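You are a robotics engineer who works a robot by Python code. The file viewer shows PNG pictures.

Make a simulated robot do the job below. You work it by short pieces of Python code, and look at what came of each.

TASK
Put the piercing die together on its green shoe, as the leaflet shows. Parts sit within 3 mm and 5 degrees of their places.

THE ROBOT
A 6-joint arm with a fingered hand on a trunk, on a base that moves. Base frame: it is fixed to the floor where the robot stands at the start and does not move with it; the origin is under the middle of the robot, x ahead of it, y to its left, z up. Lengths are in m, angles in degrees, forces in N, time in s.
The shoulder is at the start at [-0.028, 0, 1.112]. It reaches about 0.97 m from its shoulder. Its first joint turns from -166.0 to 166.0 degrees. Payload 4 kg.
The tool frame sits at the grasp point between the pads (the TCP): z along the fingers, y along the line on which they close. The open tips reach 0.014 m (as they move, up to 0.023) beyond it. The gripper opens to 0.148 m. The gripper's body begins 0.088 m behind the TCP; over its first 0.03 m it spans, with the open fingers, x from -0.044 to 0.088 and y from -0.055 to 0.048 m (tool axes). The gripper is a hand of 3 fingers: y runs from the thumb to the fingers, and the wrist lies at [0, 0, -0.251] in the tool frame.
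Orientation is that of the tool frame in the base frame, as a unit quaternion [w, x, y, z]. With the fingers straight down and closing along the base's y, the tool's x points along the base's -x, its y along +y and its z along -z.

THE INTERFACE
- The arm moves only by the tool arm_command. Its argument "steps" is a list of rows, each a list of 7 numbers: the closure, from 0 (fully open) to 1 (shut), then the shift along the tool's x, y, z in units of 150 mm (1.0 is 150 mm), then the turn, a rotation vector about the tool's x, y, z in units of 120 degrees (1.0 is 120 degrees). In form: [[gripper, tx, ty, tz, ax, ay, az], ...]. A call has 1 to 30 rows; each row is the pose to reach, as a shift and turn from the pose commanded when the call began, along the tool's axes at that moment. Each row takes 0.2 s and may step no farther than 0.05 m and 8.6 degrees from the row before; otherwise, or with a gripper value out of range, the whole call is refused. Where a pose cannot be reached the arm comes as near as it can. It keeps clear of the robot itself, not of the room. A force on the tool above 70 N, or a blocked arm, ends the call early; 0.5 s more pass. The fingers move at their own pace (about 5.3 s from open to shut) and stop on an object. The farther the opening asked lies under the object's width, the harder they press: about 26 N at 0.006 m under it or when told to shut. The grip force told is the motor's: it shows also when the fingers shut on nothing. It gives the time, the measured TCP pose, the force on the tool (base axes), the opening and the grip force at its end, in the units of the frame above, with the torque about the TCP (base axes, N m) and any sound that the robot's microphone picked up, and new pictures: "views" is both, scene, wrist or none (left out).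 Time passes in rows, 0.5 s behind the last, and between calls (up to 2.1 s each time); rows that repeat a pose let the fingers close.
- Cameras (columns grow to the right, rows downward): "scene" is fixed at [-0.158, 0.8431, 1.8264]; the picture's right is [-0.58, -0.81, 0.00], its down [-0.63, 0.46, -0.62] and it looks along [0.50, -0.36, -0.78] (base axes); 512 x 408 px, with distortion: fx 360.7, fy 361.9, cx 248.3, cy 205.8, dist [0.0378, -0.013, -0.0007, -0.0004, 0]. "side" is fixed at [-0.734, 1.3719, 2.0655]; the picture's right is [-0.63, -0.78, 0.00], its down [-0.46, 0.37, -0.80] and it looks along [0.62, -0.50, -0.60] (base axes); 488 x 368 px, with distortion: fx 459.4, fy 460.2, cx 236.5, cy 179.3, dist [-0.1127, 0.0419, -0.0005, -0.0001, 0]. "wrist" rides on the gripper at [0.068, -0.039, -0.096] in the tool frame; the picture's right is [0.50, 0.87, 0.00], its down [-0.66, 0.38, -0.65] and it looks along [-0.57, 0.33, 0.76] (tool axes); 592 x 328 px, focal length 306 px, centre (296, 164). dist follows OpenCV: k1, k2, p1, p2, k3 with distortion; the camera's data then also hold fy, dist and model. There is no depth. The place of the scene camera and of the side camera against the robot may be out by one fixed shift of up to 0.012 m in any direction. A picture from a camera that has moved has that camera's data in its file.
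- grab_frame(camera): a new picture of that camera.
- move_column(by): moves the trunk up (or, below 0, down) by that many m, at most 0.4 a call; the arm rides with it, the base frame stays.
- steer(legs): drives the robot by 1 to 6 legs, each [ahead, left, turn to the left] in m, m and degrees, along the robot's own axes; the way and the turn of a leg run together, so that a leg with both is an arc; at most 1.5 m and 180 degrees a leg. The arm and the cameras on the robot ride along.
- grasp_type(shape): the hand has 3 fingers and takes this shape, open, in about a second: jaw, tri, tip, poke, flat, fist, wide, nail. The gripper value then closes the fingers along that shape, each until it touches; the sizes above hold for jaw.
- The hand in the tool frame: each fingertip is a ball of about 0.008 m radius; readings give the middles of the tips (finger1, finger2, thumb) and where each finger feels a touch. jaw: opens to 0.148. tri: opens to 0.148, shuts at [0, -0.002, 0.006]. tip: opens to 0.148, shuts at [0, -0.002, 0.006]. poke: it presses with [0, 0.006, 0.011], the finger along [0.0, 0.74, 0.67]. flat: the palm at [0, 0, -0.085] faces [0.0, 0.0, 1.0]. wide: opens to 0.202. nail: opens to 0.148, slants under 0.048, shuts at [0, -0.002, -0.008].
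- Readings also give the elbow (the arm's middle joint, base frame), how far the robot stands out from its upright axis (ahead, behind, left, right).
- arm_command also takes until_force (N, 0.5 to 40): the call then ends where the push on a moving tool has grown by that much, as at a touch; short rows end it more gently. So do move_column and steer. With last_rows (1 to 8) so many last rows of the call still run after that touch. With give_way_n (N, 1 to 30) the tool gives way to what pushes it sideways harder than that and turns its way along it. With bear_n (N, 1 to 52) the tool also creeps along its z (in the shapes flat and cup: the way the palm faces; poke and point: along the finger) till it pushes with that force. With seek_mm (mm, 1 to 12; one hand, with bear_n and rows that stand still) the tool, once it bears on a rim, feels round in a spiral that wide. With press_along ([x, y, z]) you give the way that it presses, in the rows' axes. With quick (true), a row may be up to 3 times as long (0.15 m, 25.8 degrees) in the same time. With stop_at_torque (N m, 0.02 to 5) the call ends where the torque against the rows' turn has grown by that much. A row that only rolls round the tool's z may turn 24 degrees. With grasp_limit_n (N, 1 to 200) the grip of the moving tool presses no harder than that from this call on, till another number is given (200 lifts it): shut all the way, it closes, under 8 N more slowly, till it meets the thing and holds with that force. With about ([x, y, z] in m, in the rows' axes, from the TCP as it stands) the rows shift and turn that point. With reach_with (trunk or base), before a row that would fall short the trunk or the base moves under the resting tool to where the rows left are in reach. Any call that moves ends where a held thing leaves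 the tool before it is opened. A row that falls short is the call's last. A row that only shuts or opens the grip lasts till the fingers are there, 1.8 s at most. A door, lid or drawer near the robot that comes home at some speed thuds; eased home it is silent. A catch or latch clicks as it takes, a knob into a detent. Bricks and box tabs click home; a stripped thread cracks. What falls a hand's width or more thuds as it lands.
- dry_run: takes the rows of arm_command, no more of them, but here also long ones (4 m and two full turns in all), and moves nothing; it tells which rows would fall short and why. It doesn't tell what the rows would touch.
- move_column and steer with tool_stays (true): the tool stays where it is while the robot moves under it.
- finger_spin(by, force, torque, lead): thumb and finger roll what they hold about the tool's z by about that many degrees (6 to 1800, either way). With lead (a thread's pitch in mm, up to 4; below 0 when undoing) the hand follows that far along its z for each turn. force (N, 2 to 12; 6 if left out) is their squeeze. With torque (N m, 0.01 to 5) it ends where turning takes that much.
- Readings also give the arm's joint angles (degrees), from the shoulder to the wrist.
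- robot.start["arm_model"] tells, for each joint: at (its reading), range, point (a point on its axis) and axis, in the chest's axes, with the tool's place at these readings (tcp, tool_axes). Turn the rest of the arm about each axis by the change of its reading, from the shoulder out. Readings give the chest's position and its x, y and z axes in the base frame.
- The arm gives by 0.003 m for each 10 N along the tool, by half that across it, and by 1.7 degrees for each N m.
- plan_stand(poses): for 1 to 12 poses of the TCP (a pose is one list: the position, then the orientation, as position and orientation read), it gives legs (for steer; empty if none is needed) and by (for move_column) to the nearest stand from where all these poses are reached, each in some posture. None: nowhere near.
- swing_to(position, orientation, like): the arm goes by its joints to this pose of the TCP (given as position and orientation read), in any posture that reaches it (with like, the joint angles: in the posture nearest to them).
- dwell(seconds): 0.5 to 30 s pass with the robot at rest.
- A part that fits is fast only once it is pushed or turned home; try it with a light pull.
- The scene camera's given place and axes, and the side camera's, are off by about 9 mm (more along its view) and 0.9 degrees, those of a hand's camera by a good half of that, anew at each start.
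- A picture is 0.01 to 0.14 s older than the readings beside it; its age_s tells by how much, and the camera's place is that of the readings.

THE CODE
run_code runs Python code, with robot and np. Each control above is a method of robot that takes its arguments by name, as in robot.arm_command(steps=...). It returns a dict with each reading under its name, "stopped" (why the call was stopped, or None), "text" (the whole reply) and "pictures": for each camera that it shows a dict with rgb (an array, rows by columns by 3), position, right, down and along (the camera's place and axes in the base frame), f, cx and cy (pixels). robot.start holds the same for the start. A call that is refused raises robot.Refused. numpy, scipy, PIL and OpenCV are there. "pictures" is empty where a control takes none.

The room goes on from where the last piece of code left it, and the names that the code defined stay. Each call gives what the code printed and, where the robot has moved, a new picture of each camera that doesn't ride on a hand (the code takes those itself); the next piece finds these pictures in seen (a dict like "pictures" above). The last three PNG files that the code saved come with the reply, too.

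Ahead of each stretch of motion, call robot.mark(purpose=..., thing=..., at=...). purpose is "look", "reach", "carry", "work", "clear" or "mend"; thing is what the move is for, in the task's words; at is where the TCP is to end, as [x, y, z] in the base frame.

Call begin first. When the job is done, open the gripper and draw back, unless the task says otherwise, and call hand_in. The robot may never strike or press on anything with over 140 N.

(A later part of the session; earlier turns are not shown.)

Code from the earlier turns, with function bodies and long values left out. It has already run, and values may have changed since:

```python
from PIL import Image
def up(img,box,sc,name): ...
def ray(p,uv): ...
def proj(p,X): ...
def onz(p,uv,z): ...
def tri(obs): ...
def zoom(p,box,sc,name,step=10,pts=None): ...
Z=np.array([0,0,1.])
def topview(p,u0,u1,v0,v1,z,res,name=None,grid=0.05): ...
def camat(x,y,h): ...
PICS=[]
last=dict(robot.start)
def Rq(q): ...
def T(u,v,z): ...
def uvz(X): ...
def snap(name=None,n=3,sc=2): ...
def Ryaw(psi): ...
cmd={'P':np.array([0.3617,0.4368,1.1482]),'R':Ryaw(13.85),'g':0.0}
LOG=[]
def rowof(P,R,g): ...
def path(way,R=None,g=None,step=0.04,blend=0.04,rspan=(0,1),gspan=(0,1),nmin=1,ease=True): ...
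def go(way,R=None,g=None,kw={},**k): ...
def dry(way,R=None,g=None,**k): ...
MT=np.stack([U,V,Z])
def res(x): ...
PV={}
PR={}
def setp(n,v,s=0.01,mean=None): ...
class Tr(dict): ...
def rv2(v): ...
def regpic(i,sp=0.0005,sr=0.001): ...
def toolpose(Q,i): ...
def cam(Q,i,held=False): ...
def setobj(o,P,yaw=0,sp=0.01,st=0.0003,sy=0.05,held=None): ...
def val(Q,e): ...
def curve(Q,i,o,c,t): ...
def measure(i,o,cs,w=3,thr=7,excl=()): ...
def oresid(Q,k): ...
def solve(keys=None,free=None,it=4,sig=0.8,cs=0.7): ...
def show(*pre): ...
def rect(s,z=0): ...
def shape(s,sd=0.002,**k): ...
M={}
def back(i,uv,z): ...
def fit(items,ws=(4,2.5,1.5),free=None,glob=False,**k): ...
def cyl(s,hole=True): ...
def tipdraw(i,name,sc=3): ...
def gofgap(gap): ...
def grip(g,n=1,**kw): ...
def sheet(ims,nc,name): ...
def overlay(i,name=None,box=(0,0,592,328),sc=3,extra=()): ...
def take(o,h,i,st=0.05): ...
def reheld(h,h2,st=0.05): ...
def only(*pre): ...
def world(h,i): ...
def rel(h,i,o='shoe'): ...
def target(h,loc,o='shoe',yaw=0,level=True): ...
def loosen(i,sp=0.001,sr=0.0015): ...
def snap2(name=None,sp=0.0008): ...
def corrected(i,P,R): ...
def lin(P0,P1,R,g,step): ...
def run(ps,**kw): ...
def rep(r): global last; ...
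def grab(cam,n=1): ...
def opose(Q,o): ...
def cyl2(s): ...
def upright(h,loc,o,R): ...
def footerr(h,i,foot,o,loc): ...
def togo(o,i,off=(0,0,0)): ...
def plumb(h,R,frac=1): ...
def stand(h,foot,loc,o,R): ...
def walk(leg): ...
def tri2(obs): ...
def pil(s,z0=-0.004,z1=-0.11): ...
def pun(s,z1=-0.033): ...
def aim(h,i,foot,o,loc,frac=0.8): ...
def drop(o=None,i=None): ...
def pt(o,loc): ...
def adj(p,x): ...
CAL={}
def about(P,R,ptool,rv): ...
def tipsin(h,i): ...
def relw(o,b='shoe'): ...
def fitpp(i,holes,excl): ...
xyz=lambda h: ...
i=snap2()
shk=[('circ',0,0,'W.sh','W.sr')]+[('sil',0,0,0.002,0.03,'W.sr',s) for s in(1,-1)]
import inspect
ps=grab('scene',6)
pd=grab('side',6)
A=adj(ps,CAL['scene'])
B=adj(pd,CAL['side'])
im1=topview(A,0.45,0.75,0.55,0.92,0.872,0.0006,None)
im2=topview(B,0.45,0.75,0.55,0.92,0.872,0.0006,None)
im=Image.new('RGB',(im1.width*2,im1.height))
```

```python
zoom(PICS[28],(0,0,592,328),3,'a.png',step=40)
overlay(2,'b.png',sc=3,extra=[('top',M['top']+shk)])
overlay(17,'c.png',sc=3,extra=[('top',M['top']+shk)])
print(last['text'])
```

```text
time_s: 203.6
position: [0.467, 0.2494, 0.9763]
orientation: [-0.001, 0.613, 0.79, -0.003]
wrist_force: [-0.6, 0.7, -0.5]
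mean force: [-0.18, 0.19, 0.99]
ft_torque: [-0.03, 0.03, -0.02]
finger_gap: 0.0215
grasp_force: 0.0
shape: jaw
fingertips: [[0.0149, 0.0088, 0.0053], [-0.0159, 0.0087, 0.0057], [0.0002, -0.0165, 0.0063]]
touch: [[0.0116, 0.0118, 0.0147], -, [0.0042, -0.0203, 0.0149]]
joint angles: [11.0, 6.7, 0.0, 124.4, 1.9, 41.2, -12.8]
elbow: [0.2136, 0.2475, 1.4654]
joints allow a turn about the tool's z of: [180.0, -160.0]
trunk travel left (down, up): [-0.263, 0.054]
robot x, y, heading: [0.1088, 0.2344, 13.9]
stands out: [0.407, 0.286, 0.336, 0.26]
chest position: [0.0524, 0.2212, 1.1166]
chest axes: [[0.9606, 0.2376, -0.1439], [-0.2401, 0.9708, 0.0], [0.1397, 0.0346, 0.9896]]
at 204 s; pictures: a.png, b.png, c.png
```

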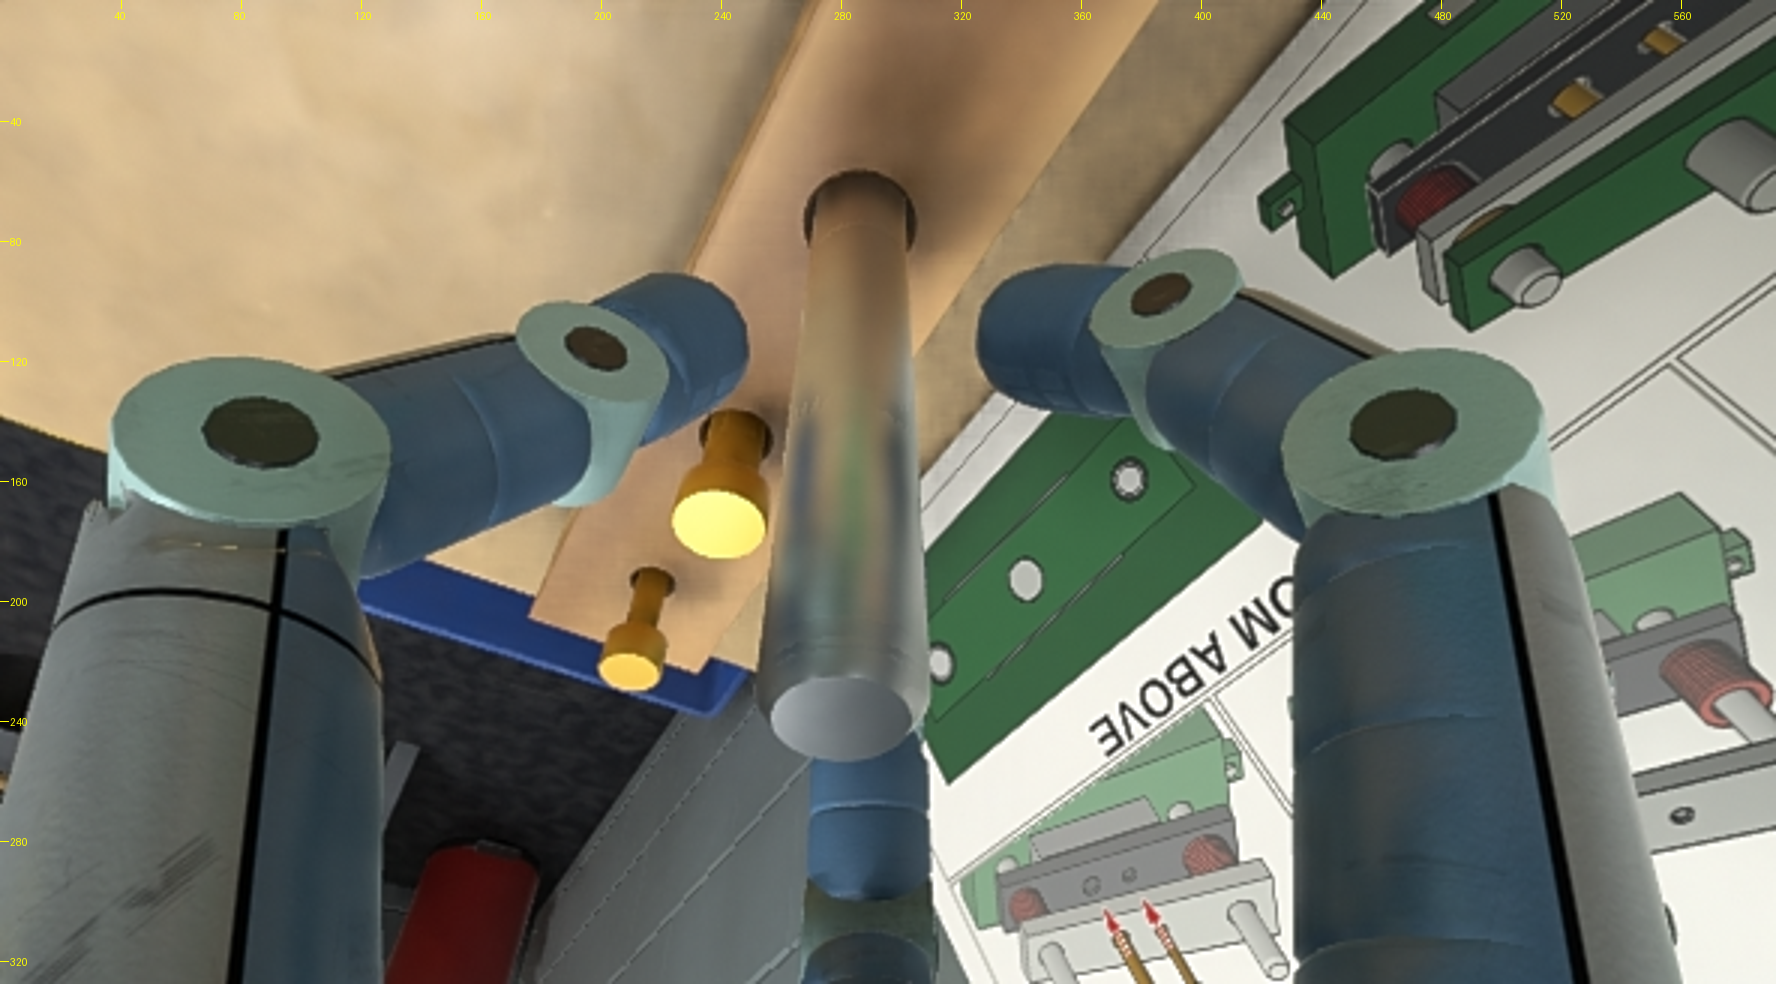

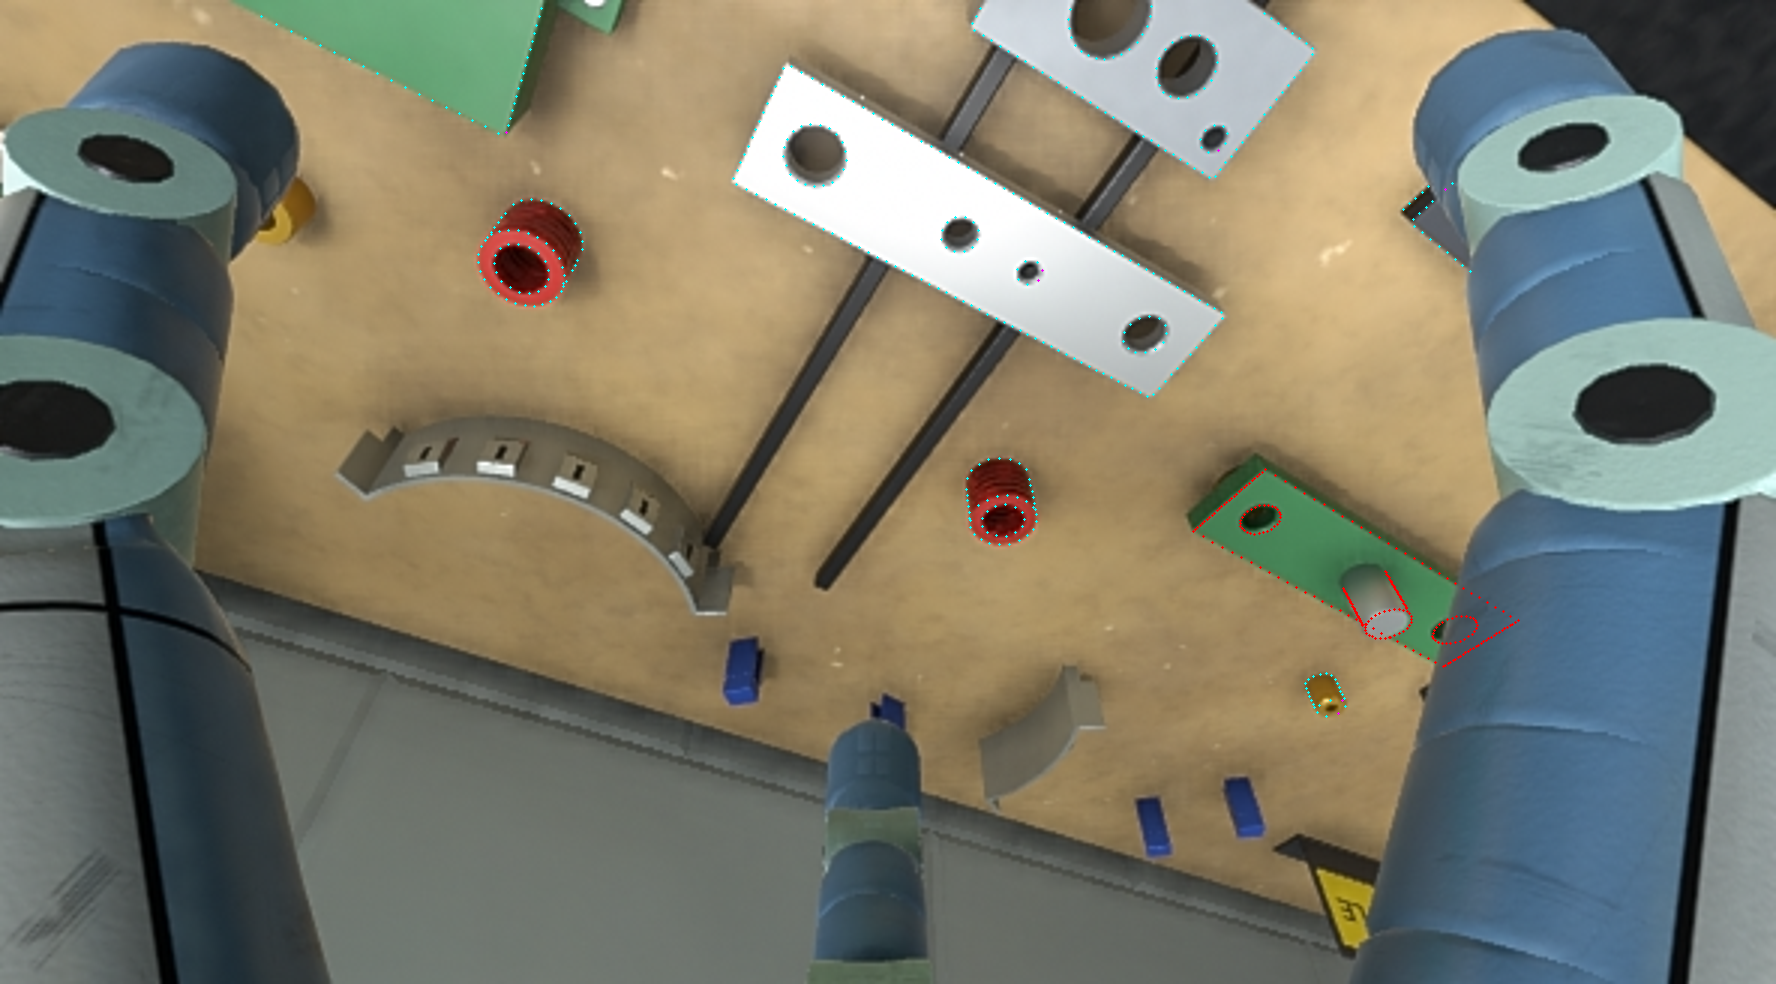

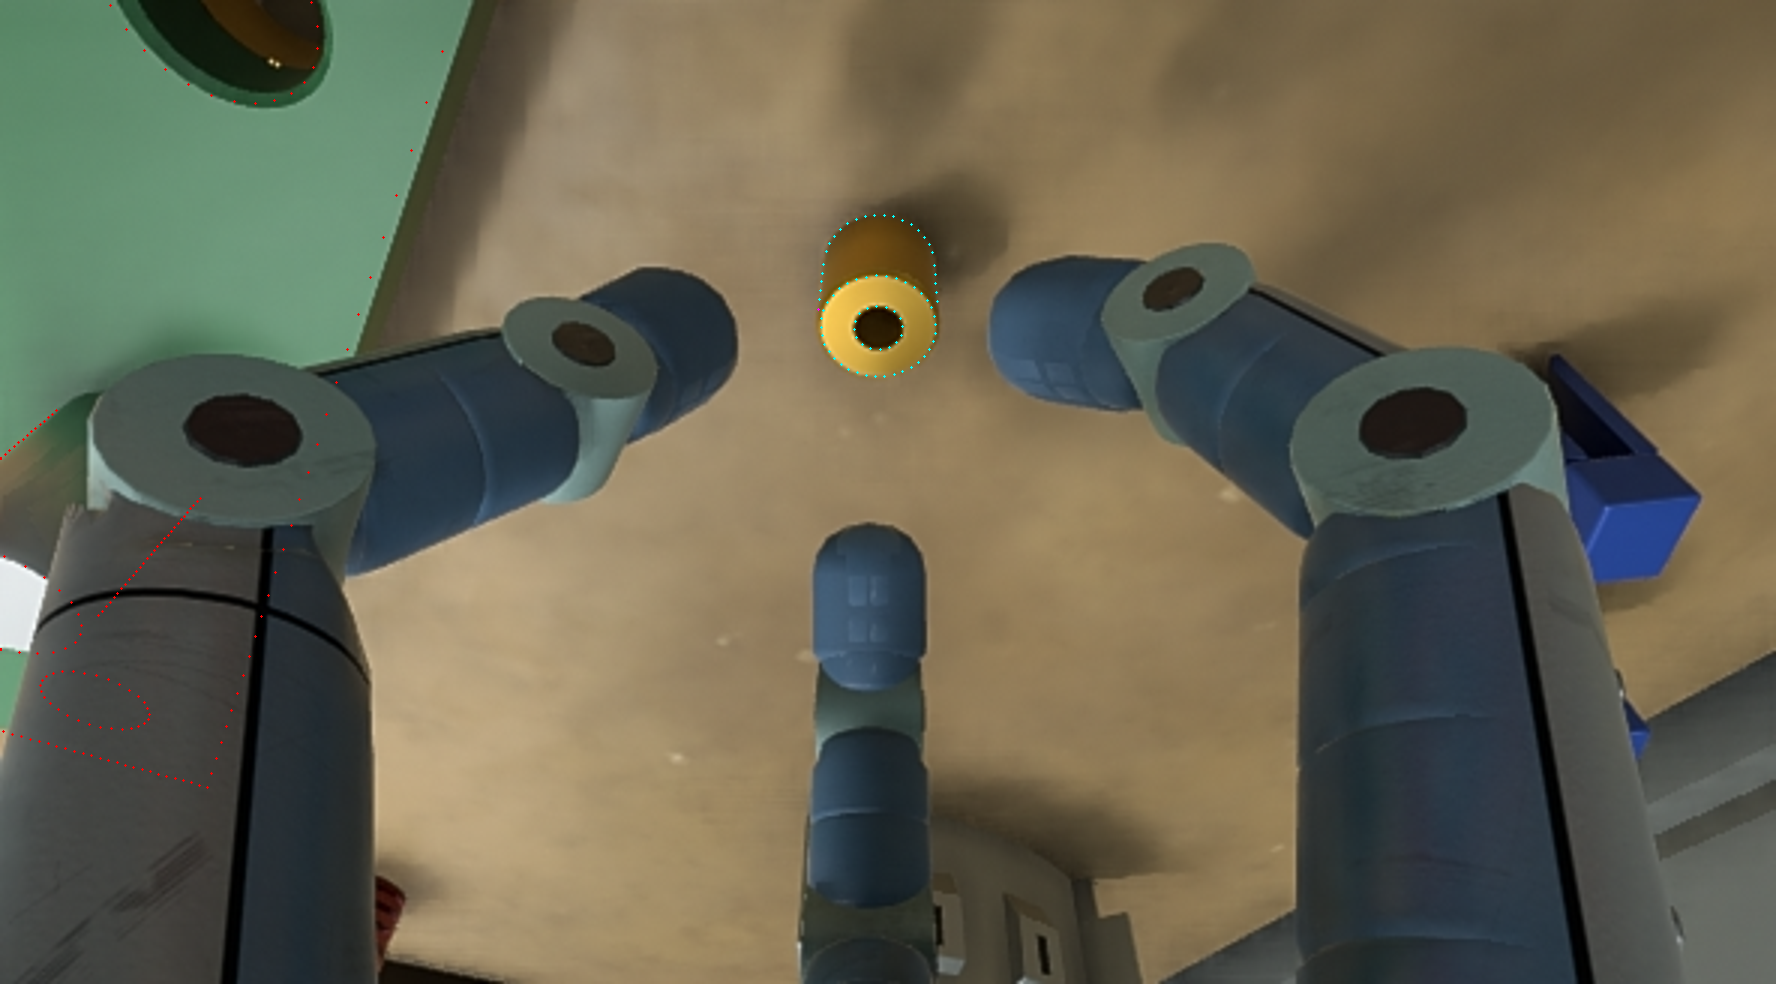

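```python
show('Q','R','P','T','S')
Rp=Ryaw(-19)
dry([T(0.5135,0.129,1.07),T(0.57,0.62,1.02),T(0.5865,0.730,0.975),T(0.5865,0.730,0.94)],Rp,gofgap(0.06))
for z in (0.89,0.92,0.96,1.0):
    print(z,robot.dry_run(steps=[rowof(T(0.53,0.3,1.07),Rp,0.5),rowof(T(0.5865,0.730,z),Rp,0.5)])['text'])
for d in (0.01,0.02,0.04):
    print(d,robot.dry_run(steps=[rowof(T(0.53,0.3,1.07),Rp,0.5),rowof(T(0.5865+0.65*d,0.730+0.76*d,0.93),Rp,0.5)])['text'])
for c,r,f in LOG:
    if r.get('grasp_force',0)>3: print(r['time_s'],uvz(np.array(r['position'])).round(3),r['wrist_force'],r['finger_gap'],r['grasp_force'])
```

```text
Q r=11.0(0.1) rt=9.1(0.1) L=149.5(1.4)
R r=9.0(0.1) rt=7.1(0.1)
P a=26.2(0.0) b=110.3(0.1) rB=12.6(0.1) rS=9.8(0.4) v1=-16.1(0.0) v2=20.1(0.0) r1=8.0(0.1) r2=5.7(0.1) h=14.1(0.1)
T a=26.1(0.1) b=110.3(0.3) rB=12.9(0.1) rS=11.0(0.0) r1=8.7(0.1) r2=6.2(0.1) h=10.4(0.9)
S a=59.8(0.1) b=124.8(0.1) p=85.1(0.2) rB=11.0(0.3) rS=9.0(0.3) du=8.1(0.1) dv=47.2(0.1) dh=14.0(0.0) dr=3.9(0.2) h=31.3(0.2) du2=15.1(0.3) dv2=47.0(0.4) rBo=12.4(0.0) rSo=10.4(0.0)
24 every row is in reach
fingertips at the last pose, as now bent (base frame): [[0.382, 0.864, 0.935], [0.411, 0.854, 0.934], [0.387, 0.834, 0.934]]
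0.89 every row is in reach
fingertips at the last pose, as now bent (base frame): [[0.382, 0.864, 0.885], [0.411, 0.854, 0.884], [0.387, 0.834, 0.884]]
0.92 every row is in reach
fingertips at the last pose, as now bent (base frame): [[0.382, 0.864, 0.915], [0.411, 0.854, 0.914], [0.387, 0.834, 0.914]]
0.96 every row is in reach
fingertips at the last pose, as now bent (base frame): [[0.382, 0.864, 0.955], [0.411, 0.854, 0.954], [0.387, 0.834, 0.954]]
1.0 every row is in reach
fingertips at the last pose, as now bent (base frame): [[0.382, 0.864, 0.995], [0.411, 0.854, 0.994], [0.387, 0.834, 0.994]]
0.01 every row is in reach
fingertips at the last pose, as now bent (base frame): [[0.386, 0.873, 0.925], [0.415, 0.863, 0.924], [0.392, 0.843, 0.924]]
0.02 every row is in reach
fingertips at the last pose, as now bent (base frame): [[0.391, 0.882, 0.925], [0.42, 0.872, 0.924], [0.396, 0.852, 0.924]]
0.04 would fall short: row 2 (row 2: the arm is stretched; short by 0.021 m and 0.0 degrees; the last pose is in reach with the trunk moved by 0.05 m; with reach_with the robot looks for a place from which the rows are in reach)
fingertips at the last pose, as now bent (base frame): [[0.4, 0.9, 0.925], [0.429, 0.89, 0.924], [0.405, 0.87, 0.924]]
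12.8 [0.434 0.43  0.879] [1.9, 0.3, 0.4] 0.0678 3.7
13.9 [0.433 0.43  0.878] [2.1, 0.4, 0.5] 0.064 26.1
17.2 [0.528 0.112 0.925] [-0.7, 0.7, -8.6] 0.0646 25.7
19.9 [0.53  0.11  0.898] [0.5, 0.0, -6.4] 0.0649 26.2
26.8 [0.63  0.074 0.869] [0.0, 0.0, 0.5] 0.0278 8.3
28.9 [0.514 0.092 0.929] [0.1, -0.1, -0.8] 0.0273 11.7
30.6 [0.514 0.094 0.918] [-0.3, 0.8, 0.3] 0.0274 11.7
31.4 [0.514 0.094 0.918] [-0.4, 0.5, 9.7] 0.0276 12.3
40.0 [0.688 0.815 0.87 ] [0.1, -0.9, 0.9] 0.0206 12.0
45.0 [0.515 0.131 0.926] [-0.2, -0.6, -0.8] 0.0206 12.1
46.8 [0.514 0.131 0.918] [-0.2, 0.5, 0.9] 0.0202 12.2
55.7 [ 0.613 -0.119  0.963] [0.1, -1.4, -0.4] 0.0207 25.7
59.1 [0.515 0.026 1.001] [0.7, -0.2, -3.9] 0.0207 26.5
62.2 [0.512 0.024 0.961] [0.0, 0.8, -0.7] 0.0209 26.7
63.1 [0.513 0.024 0.96 ] [-1.8, 0.5, 15.7] 0.0214 25.6
70.3 [ 0.613 -0.186  0.964] [0.4, 0.9, 0.0] 0.0159 25.9
75.1 [0.51  0.202 0.999] [-0.1, 0.0, -2.7] 0.0159 25.9
78.4 [0.513 0.194 0.963] [-1.5, 0.7, 0.2] 0.0175 25.6
87.9 [0.42  0.702 0.865] [-2.5, -0.8, 4.0] 0.0572 23.8
95.9 [0.412 0.701 0.865] [2.9, 2.2, 5.1] 0.0618 17.4
97.1 [0.411 0.7   0.883] [-0.3, -0.4, -9.9] 0.0616 16.9
107.0 [0.543 0.416 0.887] [-0.2, 0.9, 4.1] 0.0575 23.9
109.6 [0.441 0.431 0.875] [-0.2, 1.1, -3.2] 0.0595 24.6
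110.8 [0.441 0.43  0.874] [-5.0, -0.5, 10.4] 0.0645 4.5
111.9 [0.441 0.431 0.872] [-1.9, 1.7, 10.3] 0.0601 25.9
114.6 [0.486 0.37  1.035] [0.0, 0.6, -10.0] 0.0602 26.0
118.0 [0.528 0.11  1.024] [-0.6, 0.4, -9.6] 0.0592 26.2
123.4 [0.53  0.111 0.918] [0.0, 0.2, -6.7] 0.0603 26.5
129.8 [0.626 0.256 0.876] [0.4, -0.5, 0.7] 0.0311 16.4
132.9 [0.512 0.026 1.042] [0.2, 0.1, -2.0] 0.0311 15.4
137.8 [0.514 0.026 0.94 ] [-0.4, 0.7, 1.4] 0.0315 16.3
145.6 [0.646 0.52  0.876] [-0.6, -0.4, 0.1] 0.0314 15.7
149.0 [0.511 0.196 1.042] [-0.9, 0.0, -0.5] 0.0315 15.8
154.1 [0.513 0.194 0.941] [0.0, 0.2, 1.4] 0.0321 16.4
160.9 [0.534 0.431 0.876] [1.4, 0.2, 1.0] 0.0637 4.8
162.8 [0.536 0.432 0.871] [2.0, 0.5, 9.8] 0.058 25.8
164.1 [0.535 0.43  0.904] [0.5, -0.1, -11.5] 0.0584 25.8
168.1 [0.529 0.112 1.025] [0.6, 0.2, -11.8] 0.059 26.6
171.9 [0.529 0.111 0.958] [1.6, -0.4, -5.8] 0.0595 25.9
179.5 [ 0.613 -0.243  0.919] [-0.6, -0.5, 0.5] 0.0155 13.8
183.2 [0.515 0.093 1.036] [-0.3, 0.0, -1.2] 0.0156 13.6
187.1 [0.513 0.092 0.976] [0.0, 0.5, 0.2] 0.0159 14.3
194.3 [ 0.613 -0.3    0.919] [-0.4, 0.9, -0.1] 0.0111 11.5
198.6 [0.513 0.13  1.038] [-0.1, 0.9, -0.3] 0.0111 12.2
202.4 [0.514 0.129 0.976] [0.3, 0.7, 1.0] 0.0112 12.3
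at 204 s; pictures: scene, side
```

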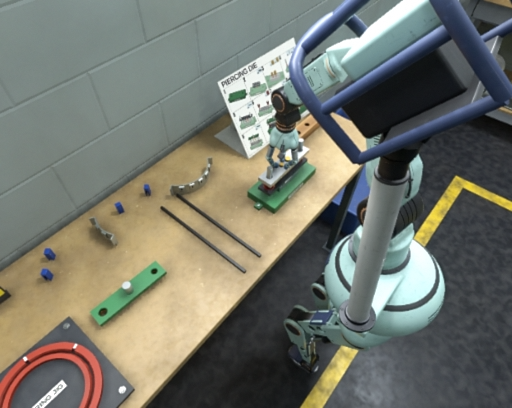

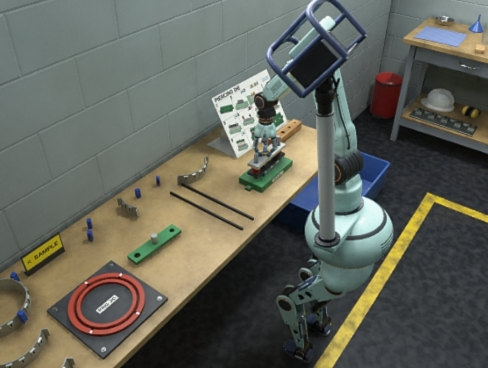

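```python
Ph=T(0.5865,0.730,0.935)
robot.mark(purpose='reach',thing='top plate',at=list(map(float,T(0.5865,0.730,0.892))))
r=go([T(0.5135,0.129,1.075),T(0.565,0.60,1.015),T(0.5865,0.730,0.98),Ph],R=Rp,g=gofgap(0.05),blend=0.045,rspan=(0.12,0.92),gspan=(0.3,0.9))
i=snap2()
overlay(i,'a.png',sc=3,extra=[('top',M['top']+shk)])
```

```text
time_s: 209.0 | wrist_force: [-0.3, 0.8, 0.5] | ft_torque: [0.0, 0.01, -0.04] | finger_gap: 0.0486 | grasp_force: 0.0 | fingertips: [[0.0292, 0.0158, 0.0058], [-0.0286, 0.0159, 0.0056], [0.0001, -0.0315, 0.0063]] | joint angles: [-50.6, 59.2, 0.0, 40.6, -6.8, 75.2, -4.8] | robot x, y, heading: [0.1088, 0.2344, 13.9] | chest position: [0.0525, 0.2212, 1.1166] | uvz [0.587  0.7308 0.934 ]
   rows 25 meas-cmd mm [ 0.5319  0.7918 -1.    ] rot [-0.2559 -0.0137 -0.2261] F uvz [-0.0976  0.8488  0.5   ]
pic 75
at 209 s; pictures: scene, side, a.png
```

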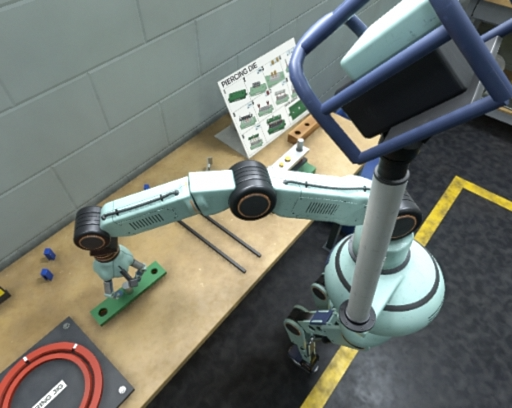

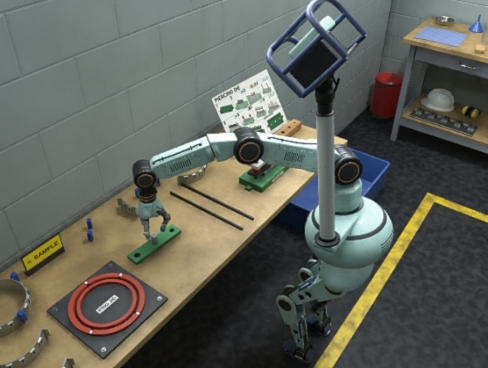

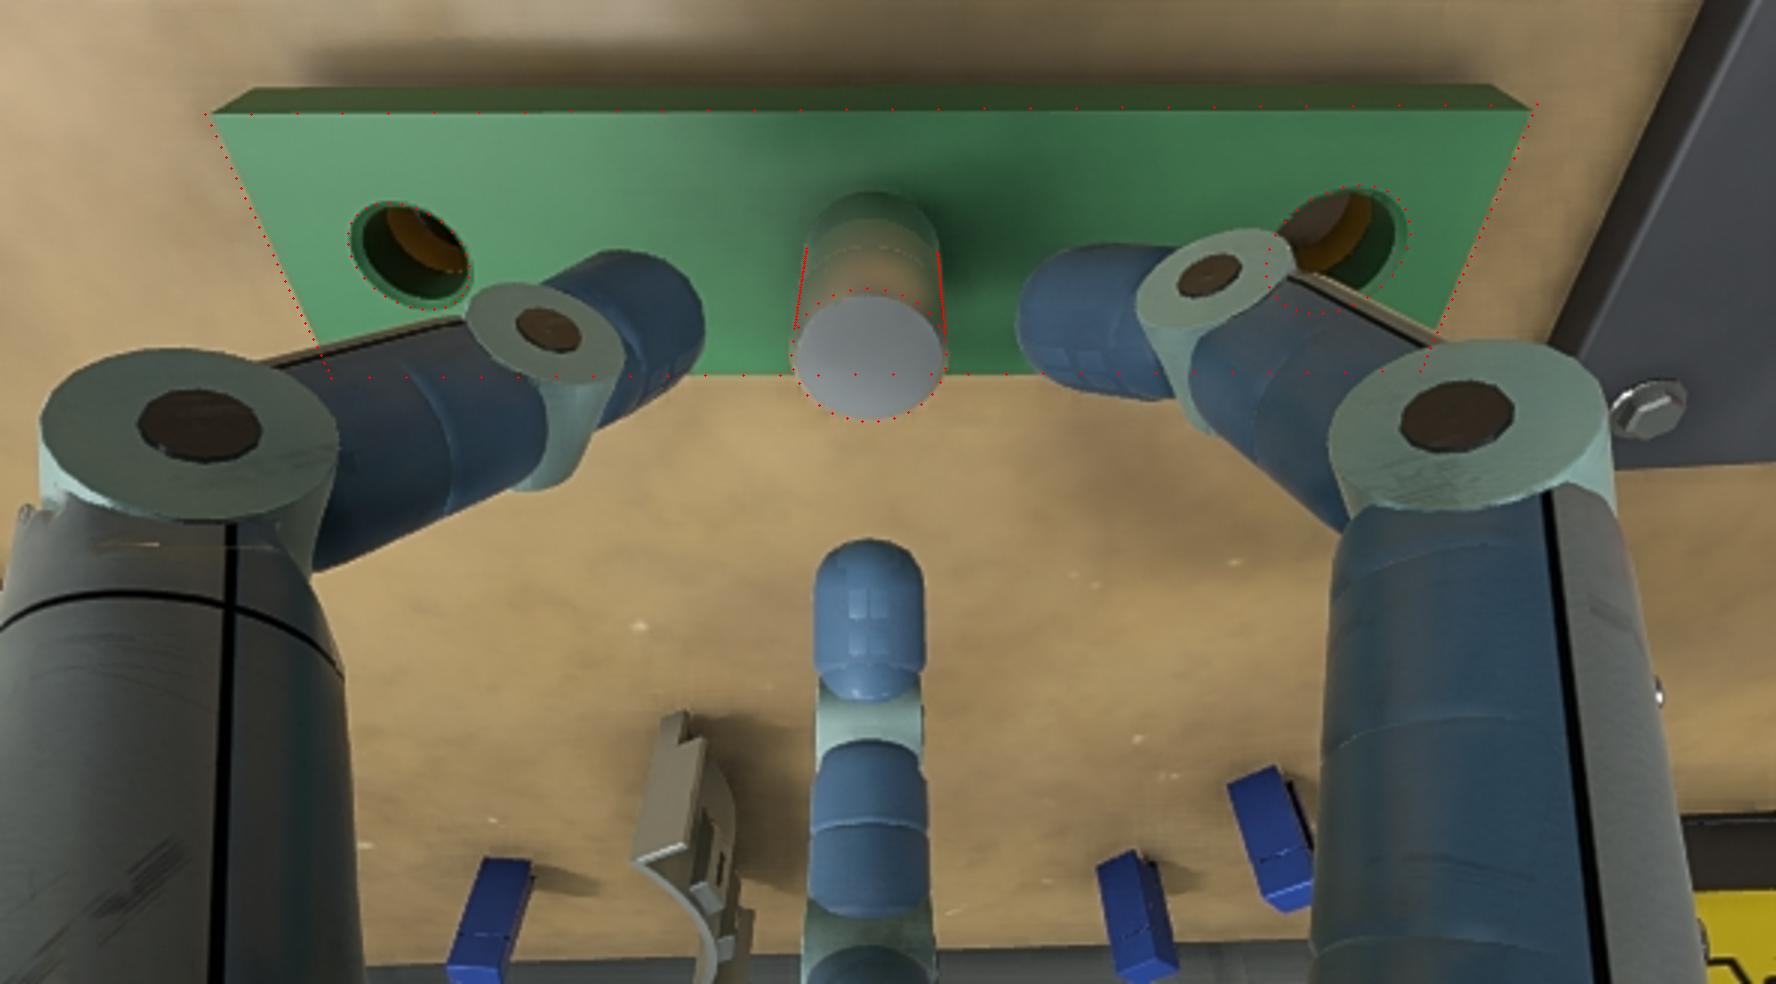

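```python
setp('W.a',0.0262,0.0005); setp('W.b',0.1103,0.0004)
bot=[('line','W.a','-W.b','-W.h','W.a','W.b','-W.h')]
fit([(75,'top',M['top']+shk+bot)],ws=(3,2,1.5),free=only('top','W'))
show('top','W')
overlay(75,'a.png',sc=3)
print(togo('top',75,(0,0,0.02)))
```

```text
median px 0.13168095724396675
top x=587.1(0.1) y=729.9(0.1) z=873.2(0.2) rx=0.0(0.3) ry=-0.0(0.3) rz=3081.7(0.6)
W a=26.0(0.1) b=109.9(0.1) rB=12.8(0.1) rS=10.7(0.1) h=14.1(0.4) sr=11.4(0.1) sh=35.5(0.2)
to go mm [  0.2692  -0.144  -41.5869]
[ 0.0003 -0.0001 -0.0416]
at 209 s; pictures: a.png
```

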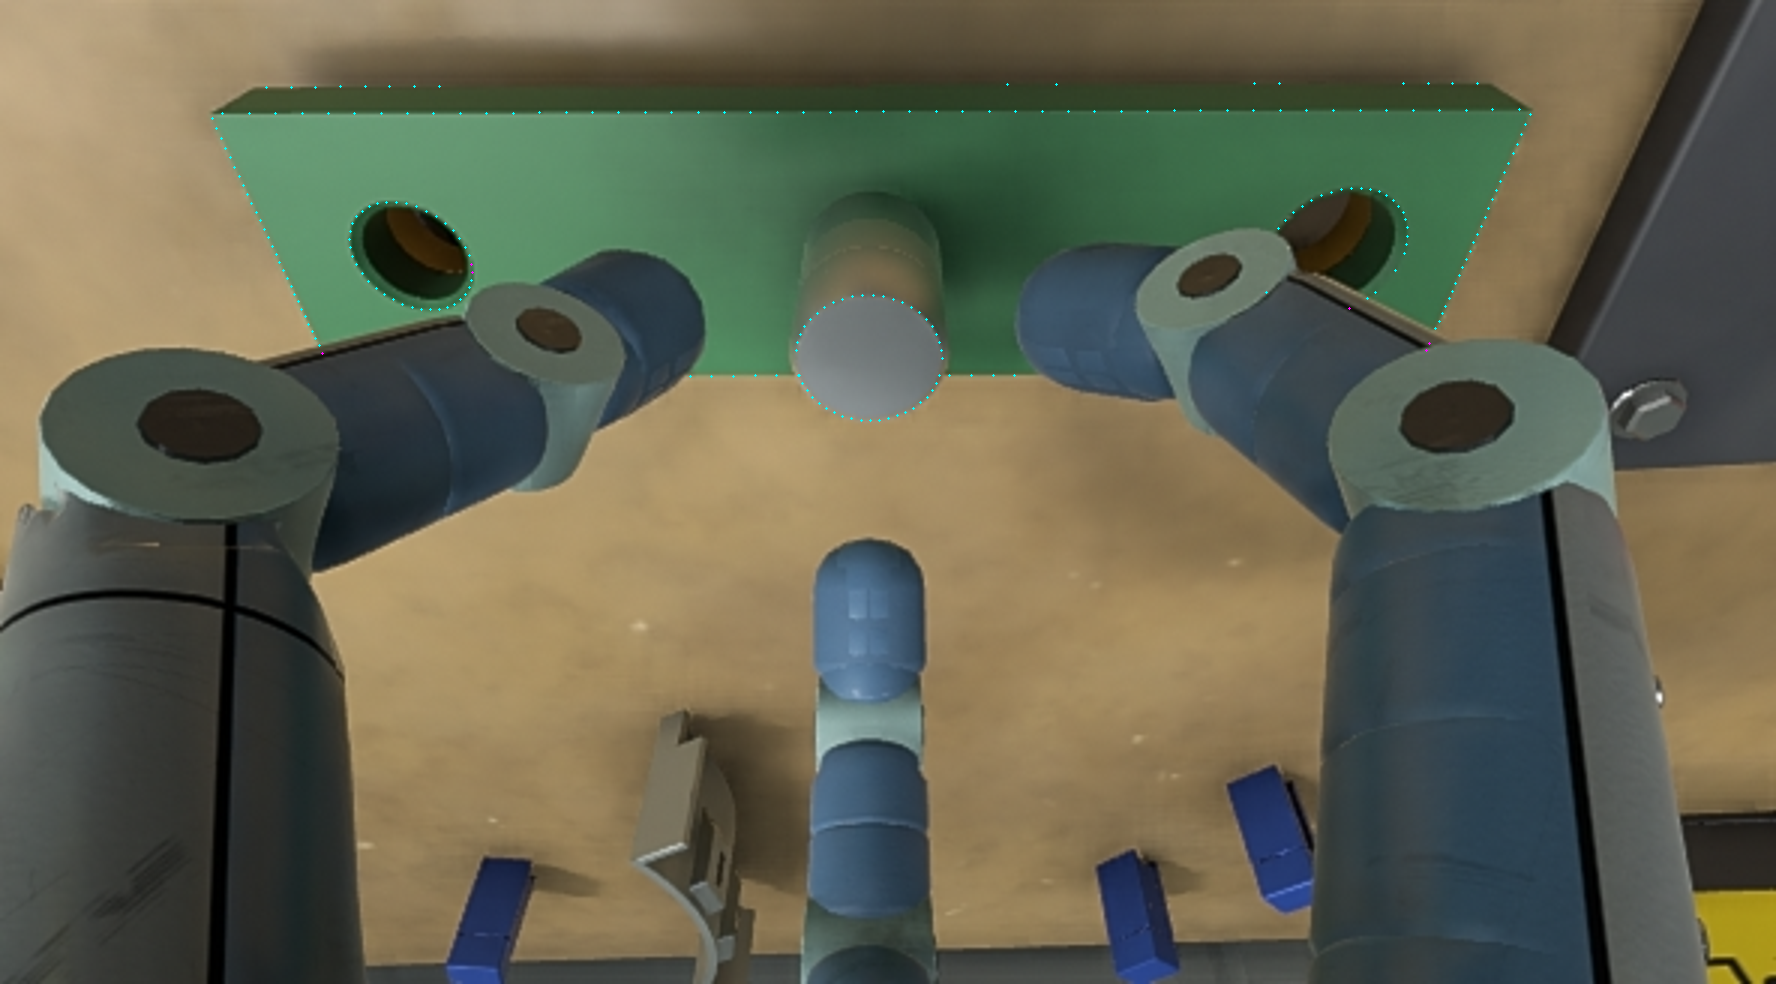

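```python
Pg=cmd['P']+togo('top',75,(0,0,0.02))
robot.mark(purpose='reach',thing='top plate',at=list(map(float,Pg)))
ps=path([Pg],g=gofgap(0.034),step=0.014)
ps+=[(Pg,cmd['R'],gofgap(0.011))]*2
r=run(ps,grasp_limit_n=200)
print(r['text'])
i=snap2(); overlay(i,'a.png',sc=3,extra=[('top',M['top']+shk)])
```

```text
to go mm [  0.2692  -0.144  -41.5869]
time_s: 211.3 | wrist_force: [0.5, -0.9, -0.3] | mean force: [0.15, 0.34, 0.18] | ft_torque: [0.01, 0.03, -0.01] | finger_gap: 0.028 | grasp_force: 25.0 | fingertips: [[0.0161, 0.0089, 0.0037], [-0.0152, 0.007, 0.0028], [-0.0003, -0.0164, 0.0024]] | touch: [[0.0125, 0.007, 0.0039], [-0.0101, 0.0065, 0.0023], [-0.0001, -0.0114, 0.0028]] | joint angles: [-50.1, 61.5, 0.0, 42.8, -6.9, 70.7, -4.7] | robot x, y, heading: [0.1088, 0.2344, 13.9] | chest position: [0.0525, 0.2213, 1.1166] | uvz [0.5874 0.7286 0.893 ]
   rows 6 meas-cmd mm [ 0.6521 -1.2225 -0.4131] rot [-0.3152  0.1371 -0.339 ] F uvz [ 0.2674 -0.9942 -0.3   ]
time_s: 211.3
position: [0.3937, 0.8491, 0.893]
orientation: [0.0, 0.168, 0.986, -0.003]
wrist_force: [0.5, -0.9, -0.3]
mean force: [0.15, 0.34, 0.18]
ft_torque: [0.01, 0.03, -0.01]
finger_gap: 0.028
grasp_force: 25.0
shape: jaw
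fingertips: [[0.0161, 0.0089, 0.0037], [-0.0152, 0.007, 0.0028], [-0.0003, -0.0164, 0.0024]]
touch: [[0.0125, 0.007, 0.0039], [-0.0101, 0.0065, 0.0023], [-0.0001, -0.0114, 0.0028]]
joint angles: [-50.1, 61.5, 0.0, 42.8, -6.9, 70.7, -4.7]
elbow: [0.2533, 0.5481, 1.225]
joints allow a turn about the tool's z of: [170.0, -160.0]
trunk travel left (down, up): [-0.263, 0.054]
robot x, y, heading: [0.1088, 0.2344, 13.9]
stands out: [0.487, 0.286, 0.589, 0.26]
chest position: [0.0525, 0.2213, 1.1166]
chest axes: [[0.9606, 0.2376, -0.144], [-0.2401, 0.9708, -0.0001], [0.1398, 0.0347, 0.9896]]
pic 76
at 211 s; pictures: scene, side, a.png
```

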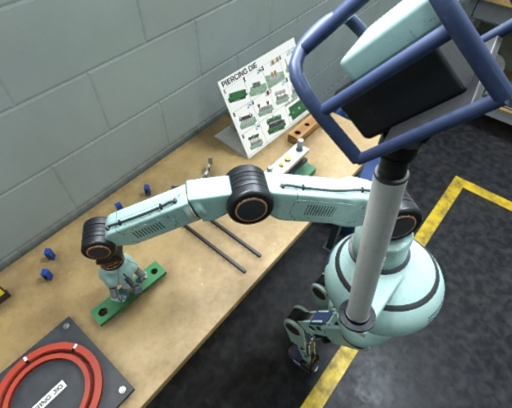

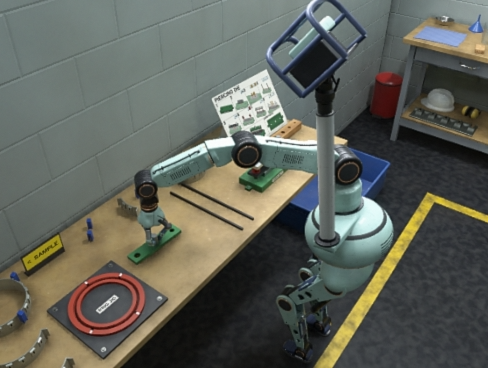

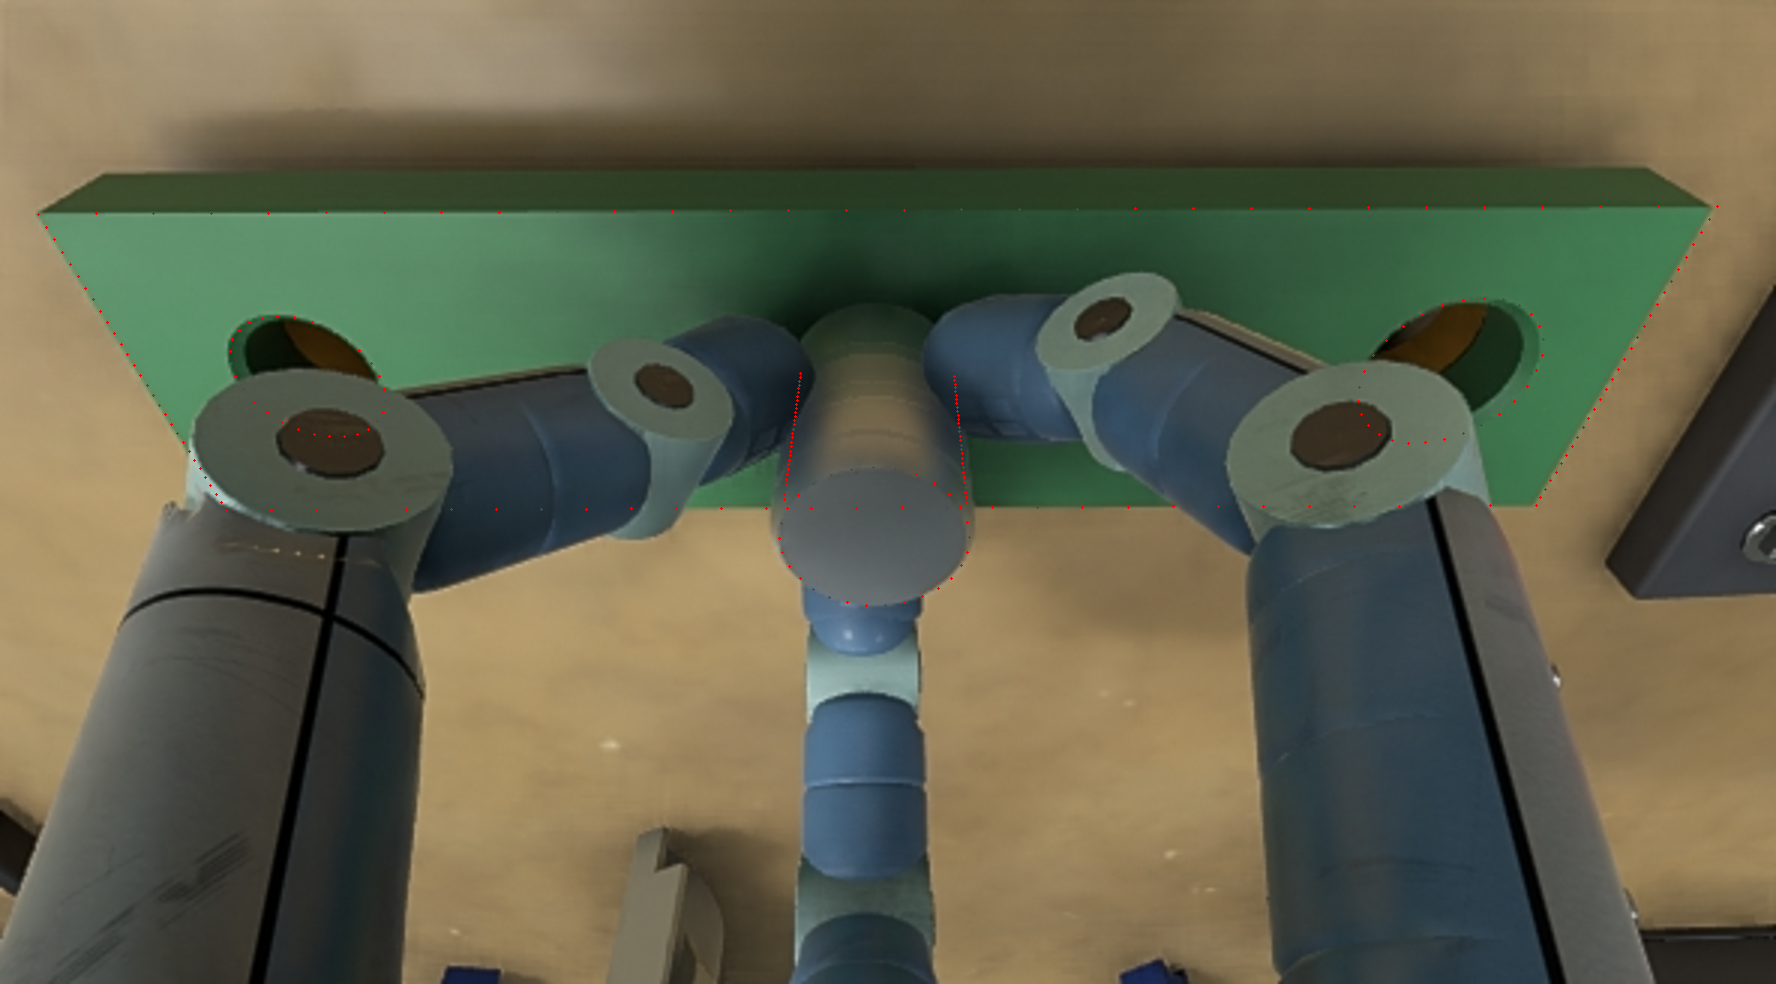

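```python
WC=M['top']+shk[:1]+bot
take('top','hW',76); fit([(76,'hW',WC)],ws=(3,2,1.5),free=only('hW')); show('hW'); tipsin('hW',76)
Pend,Rend=target('hW',(0,0,0.1037))
print(uvz(Pend))
robot.mark(purpose='carry',thing='top plate',at=list(map(float,Pend)))
r=go([cmd['P']+0.03*Z],step=0.012)
i=snap2(); reheld('hW','hW2'); fit([(i,'hW2',WC)],ws=(8,5,3,2,1.5),free=only('hW2')); show('hW2'); tipsin('hW2',i); rel('hW2',i)
overlay(i,'a.png',sc=3)
```

```text
median px 0.12340374877661234
hW x=1.2(0.0) y=0.5(0.1) z=20.0(0.1) rx=0.7(0.8) ry=-1.1(2.3) rz=-1.7(0.6)
tips in part frame mm [[8.8, -14.8, 16.2], [-17.4, 2.4, 17.2], [7.1, 15.3, 17.7]]
[0.5124 0.1106 1.0037]
time_s: 213.2 | wrist_force: [0.2, -0.5, -13.9] | ft_torque: [-0.01, 0.01, -0.01] | finger_gap: 0.0278 | grasp_force: 25.5 | fingertips: [[0.0161, 0.0089, 0.0037], [-0.0152, 0.0085, 0.0047], [-0.0003, -0.0164, 0.0024]] | touch: [[0.012, 0.0051, 0.0039], [-0.0104, 0.0052, 0.0043], [0.0003, -0.0115, 0.0033]] | joint angles: [-50.5, 59.3, 0.0, 42.2, -6.8, 73.6, -4.7] | robot x, y, heading: [0.1088, 0.2344, 13.9] | chest position: [0.0536, 0.221, 1.1173] | uvz [0.5871 0.7295 0.9241]
   rows 4 meas-cmd mm [ 0.3605 -0.3253  0.6869] rot [-0.3153  0.1371 -0.1131] F uvz [  0.0731  -0.5335 -13.9   ]
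pic 77
median px 0.15375053406385708
hW2 x=1.2(0.0) y=0.5(0.1) z=20.7(0.1) rx=1.6(0.8) ry=0.3(2.3) rz=15.8(0.6)
tips in part frame mm [[8.5, -14.8, 17.0], [-18.2, 1.5, 16.0], [7.3, 15.3, 18.3]]
hW2 rel shoe mm [ 74.9922 620.2202  23.5699] deg [  0.1707   0.205  177.3131]
at 213 s; pictures: scene, side, a.png
```

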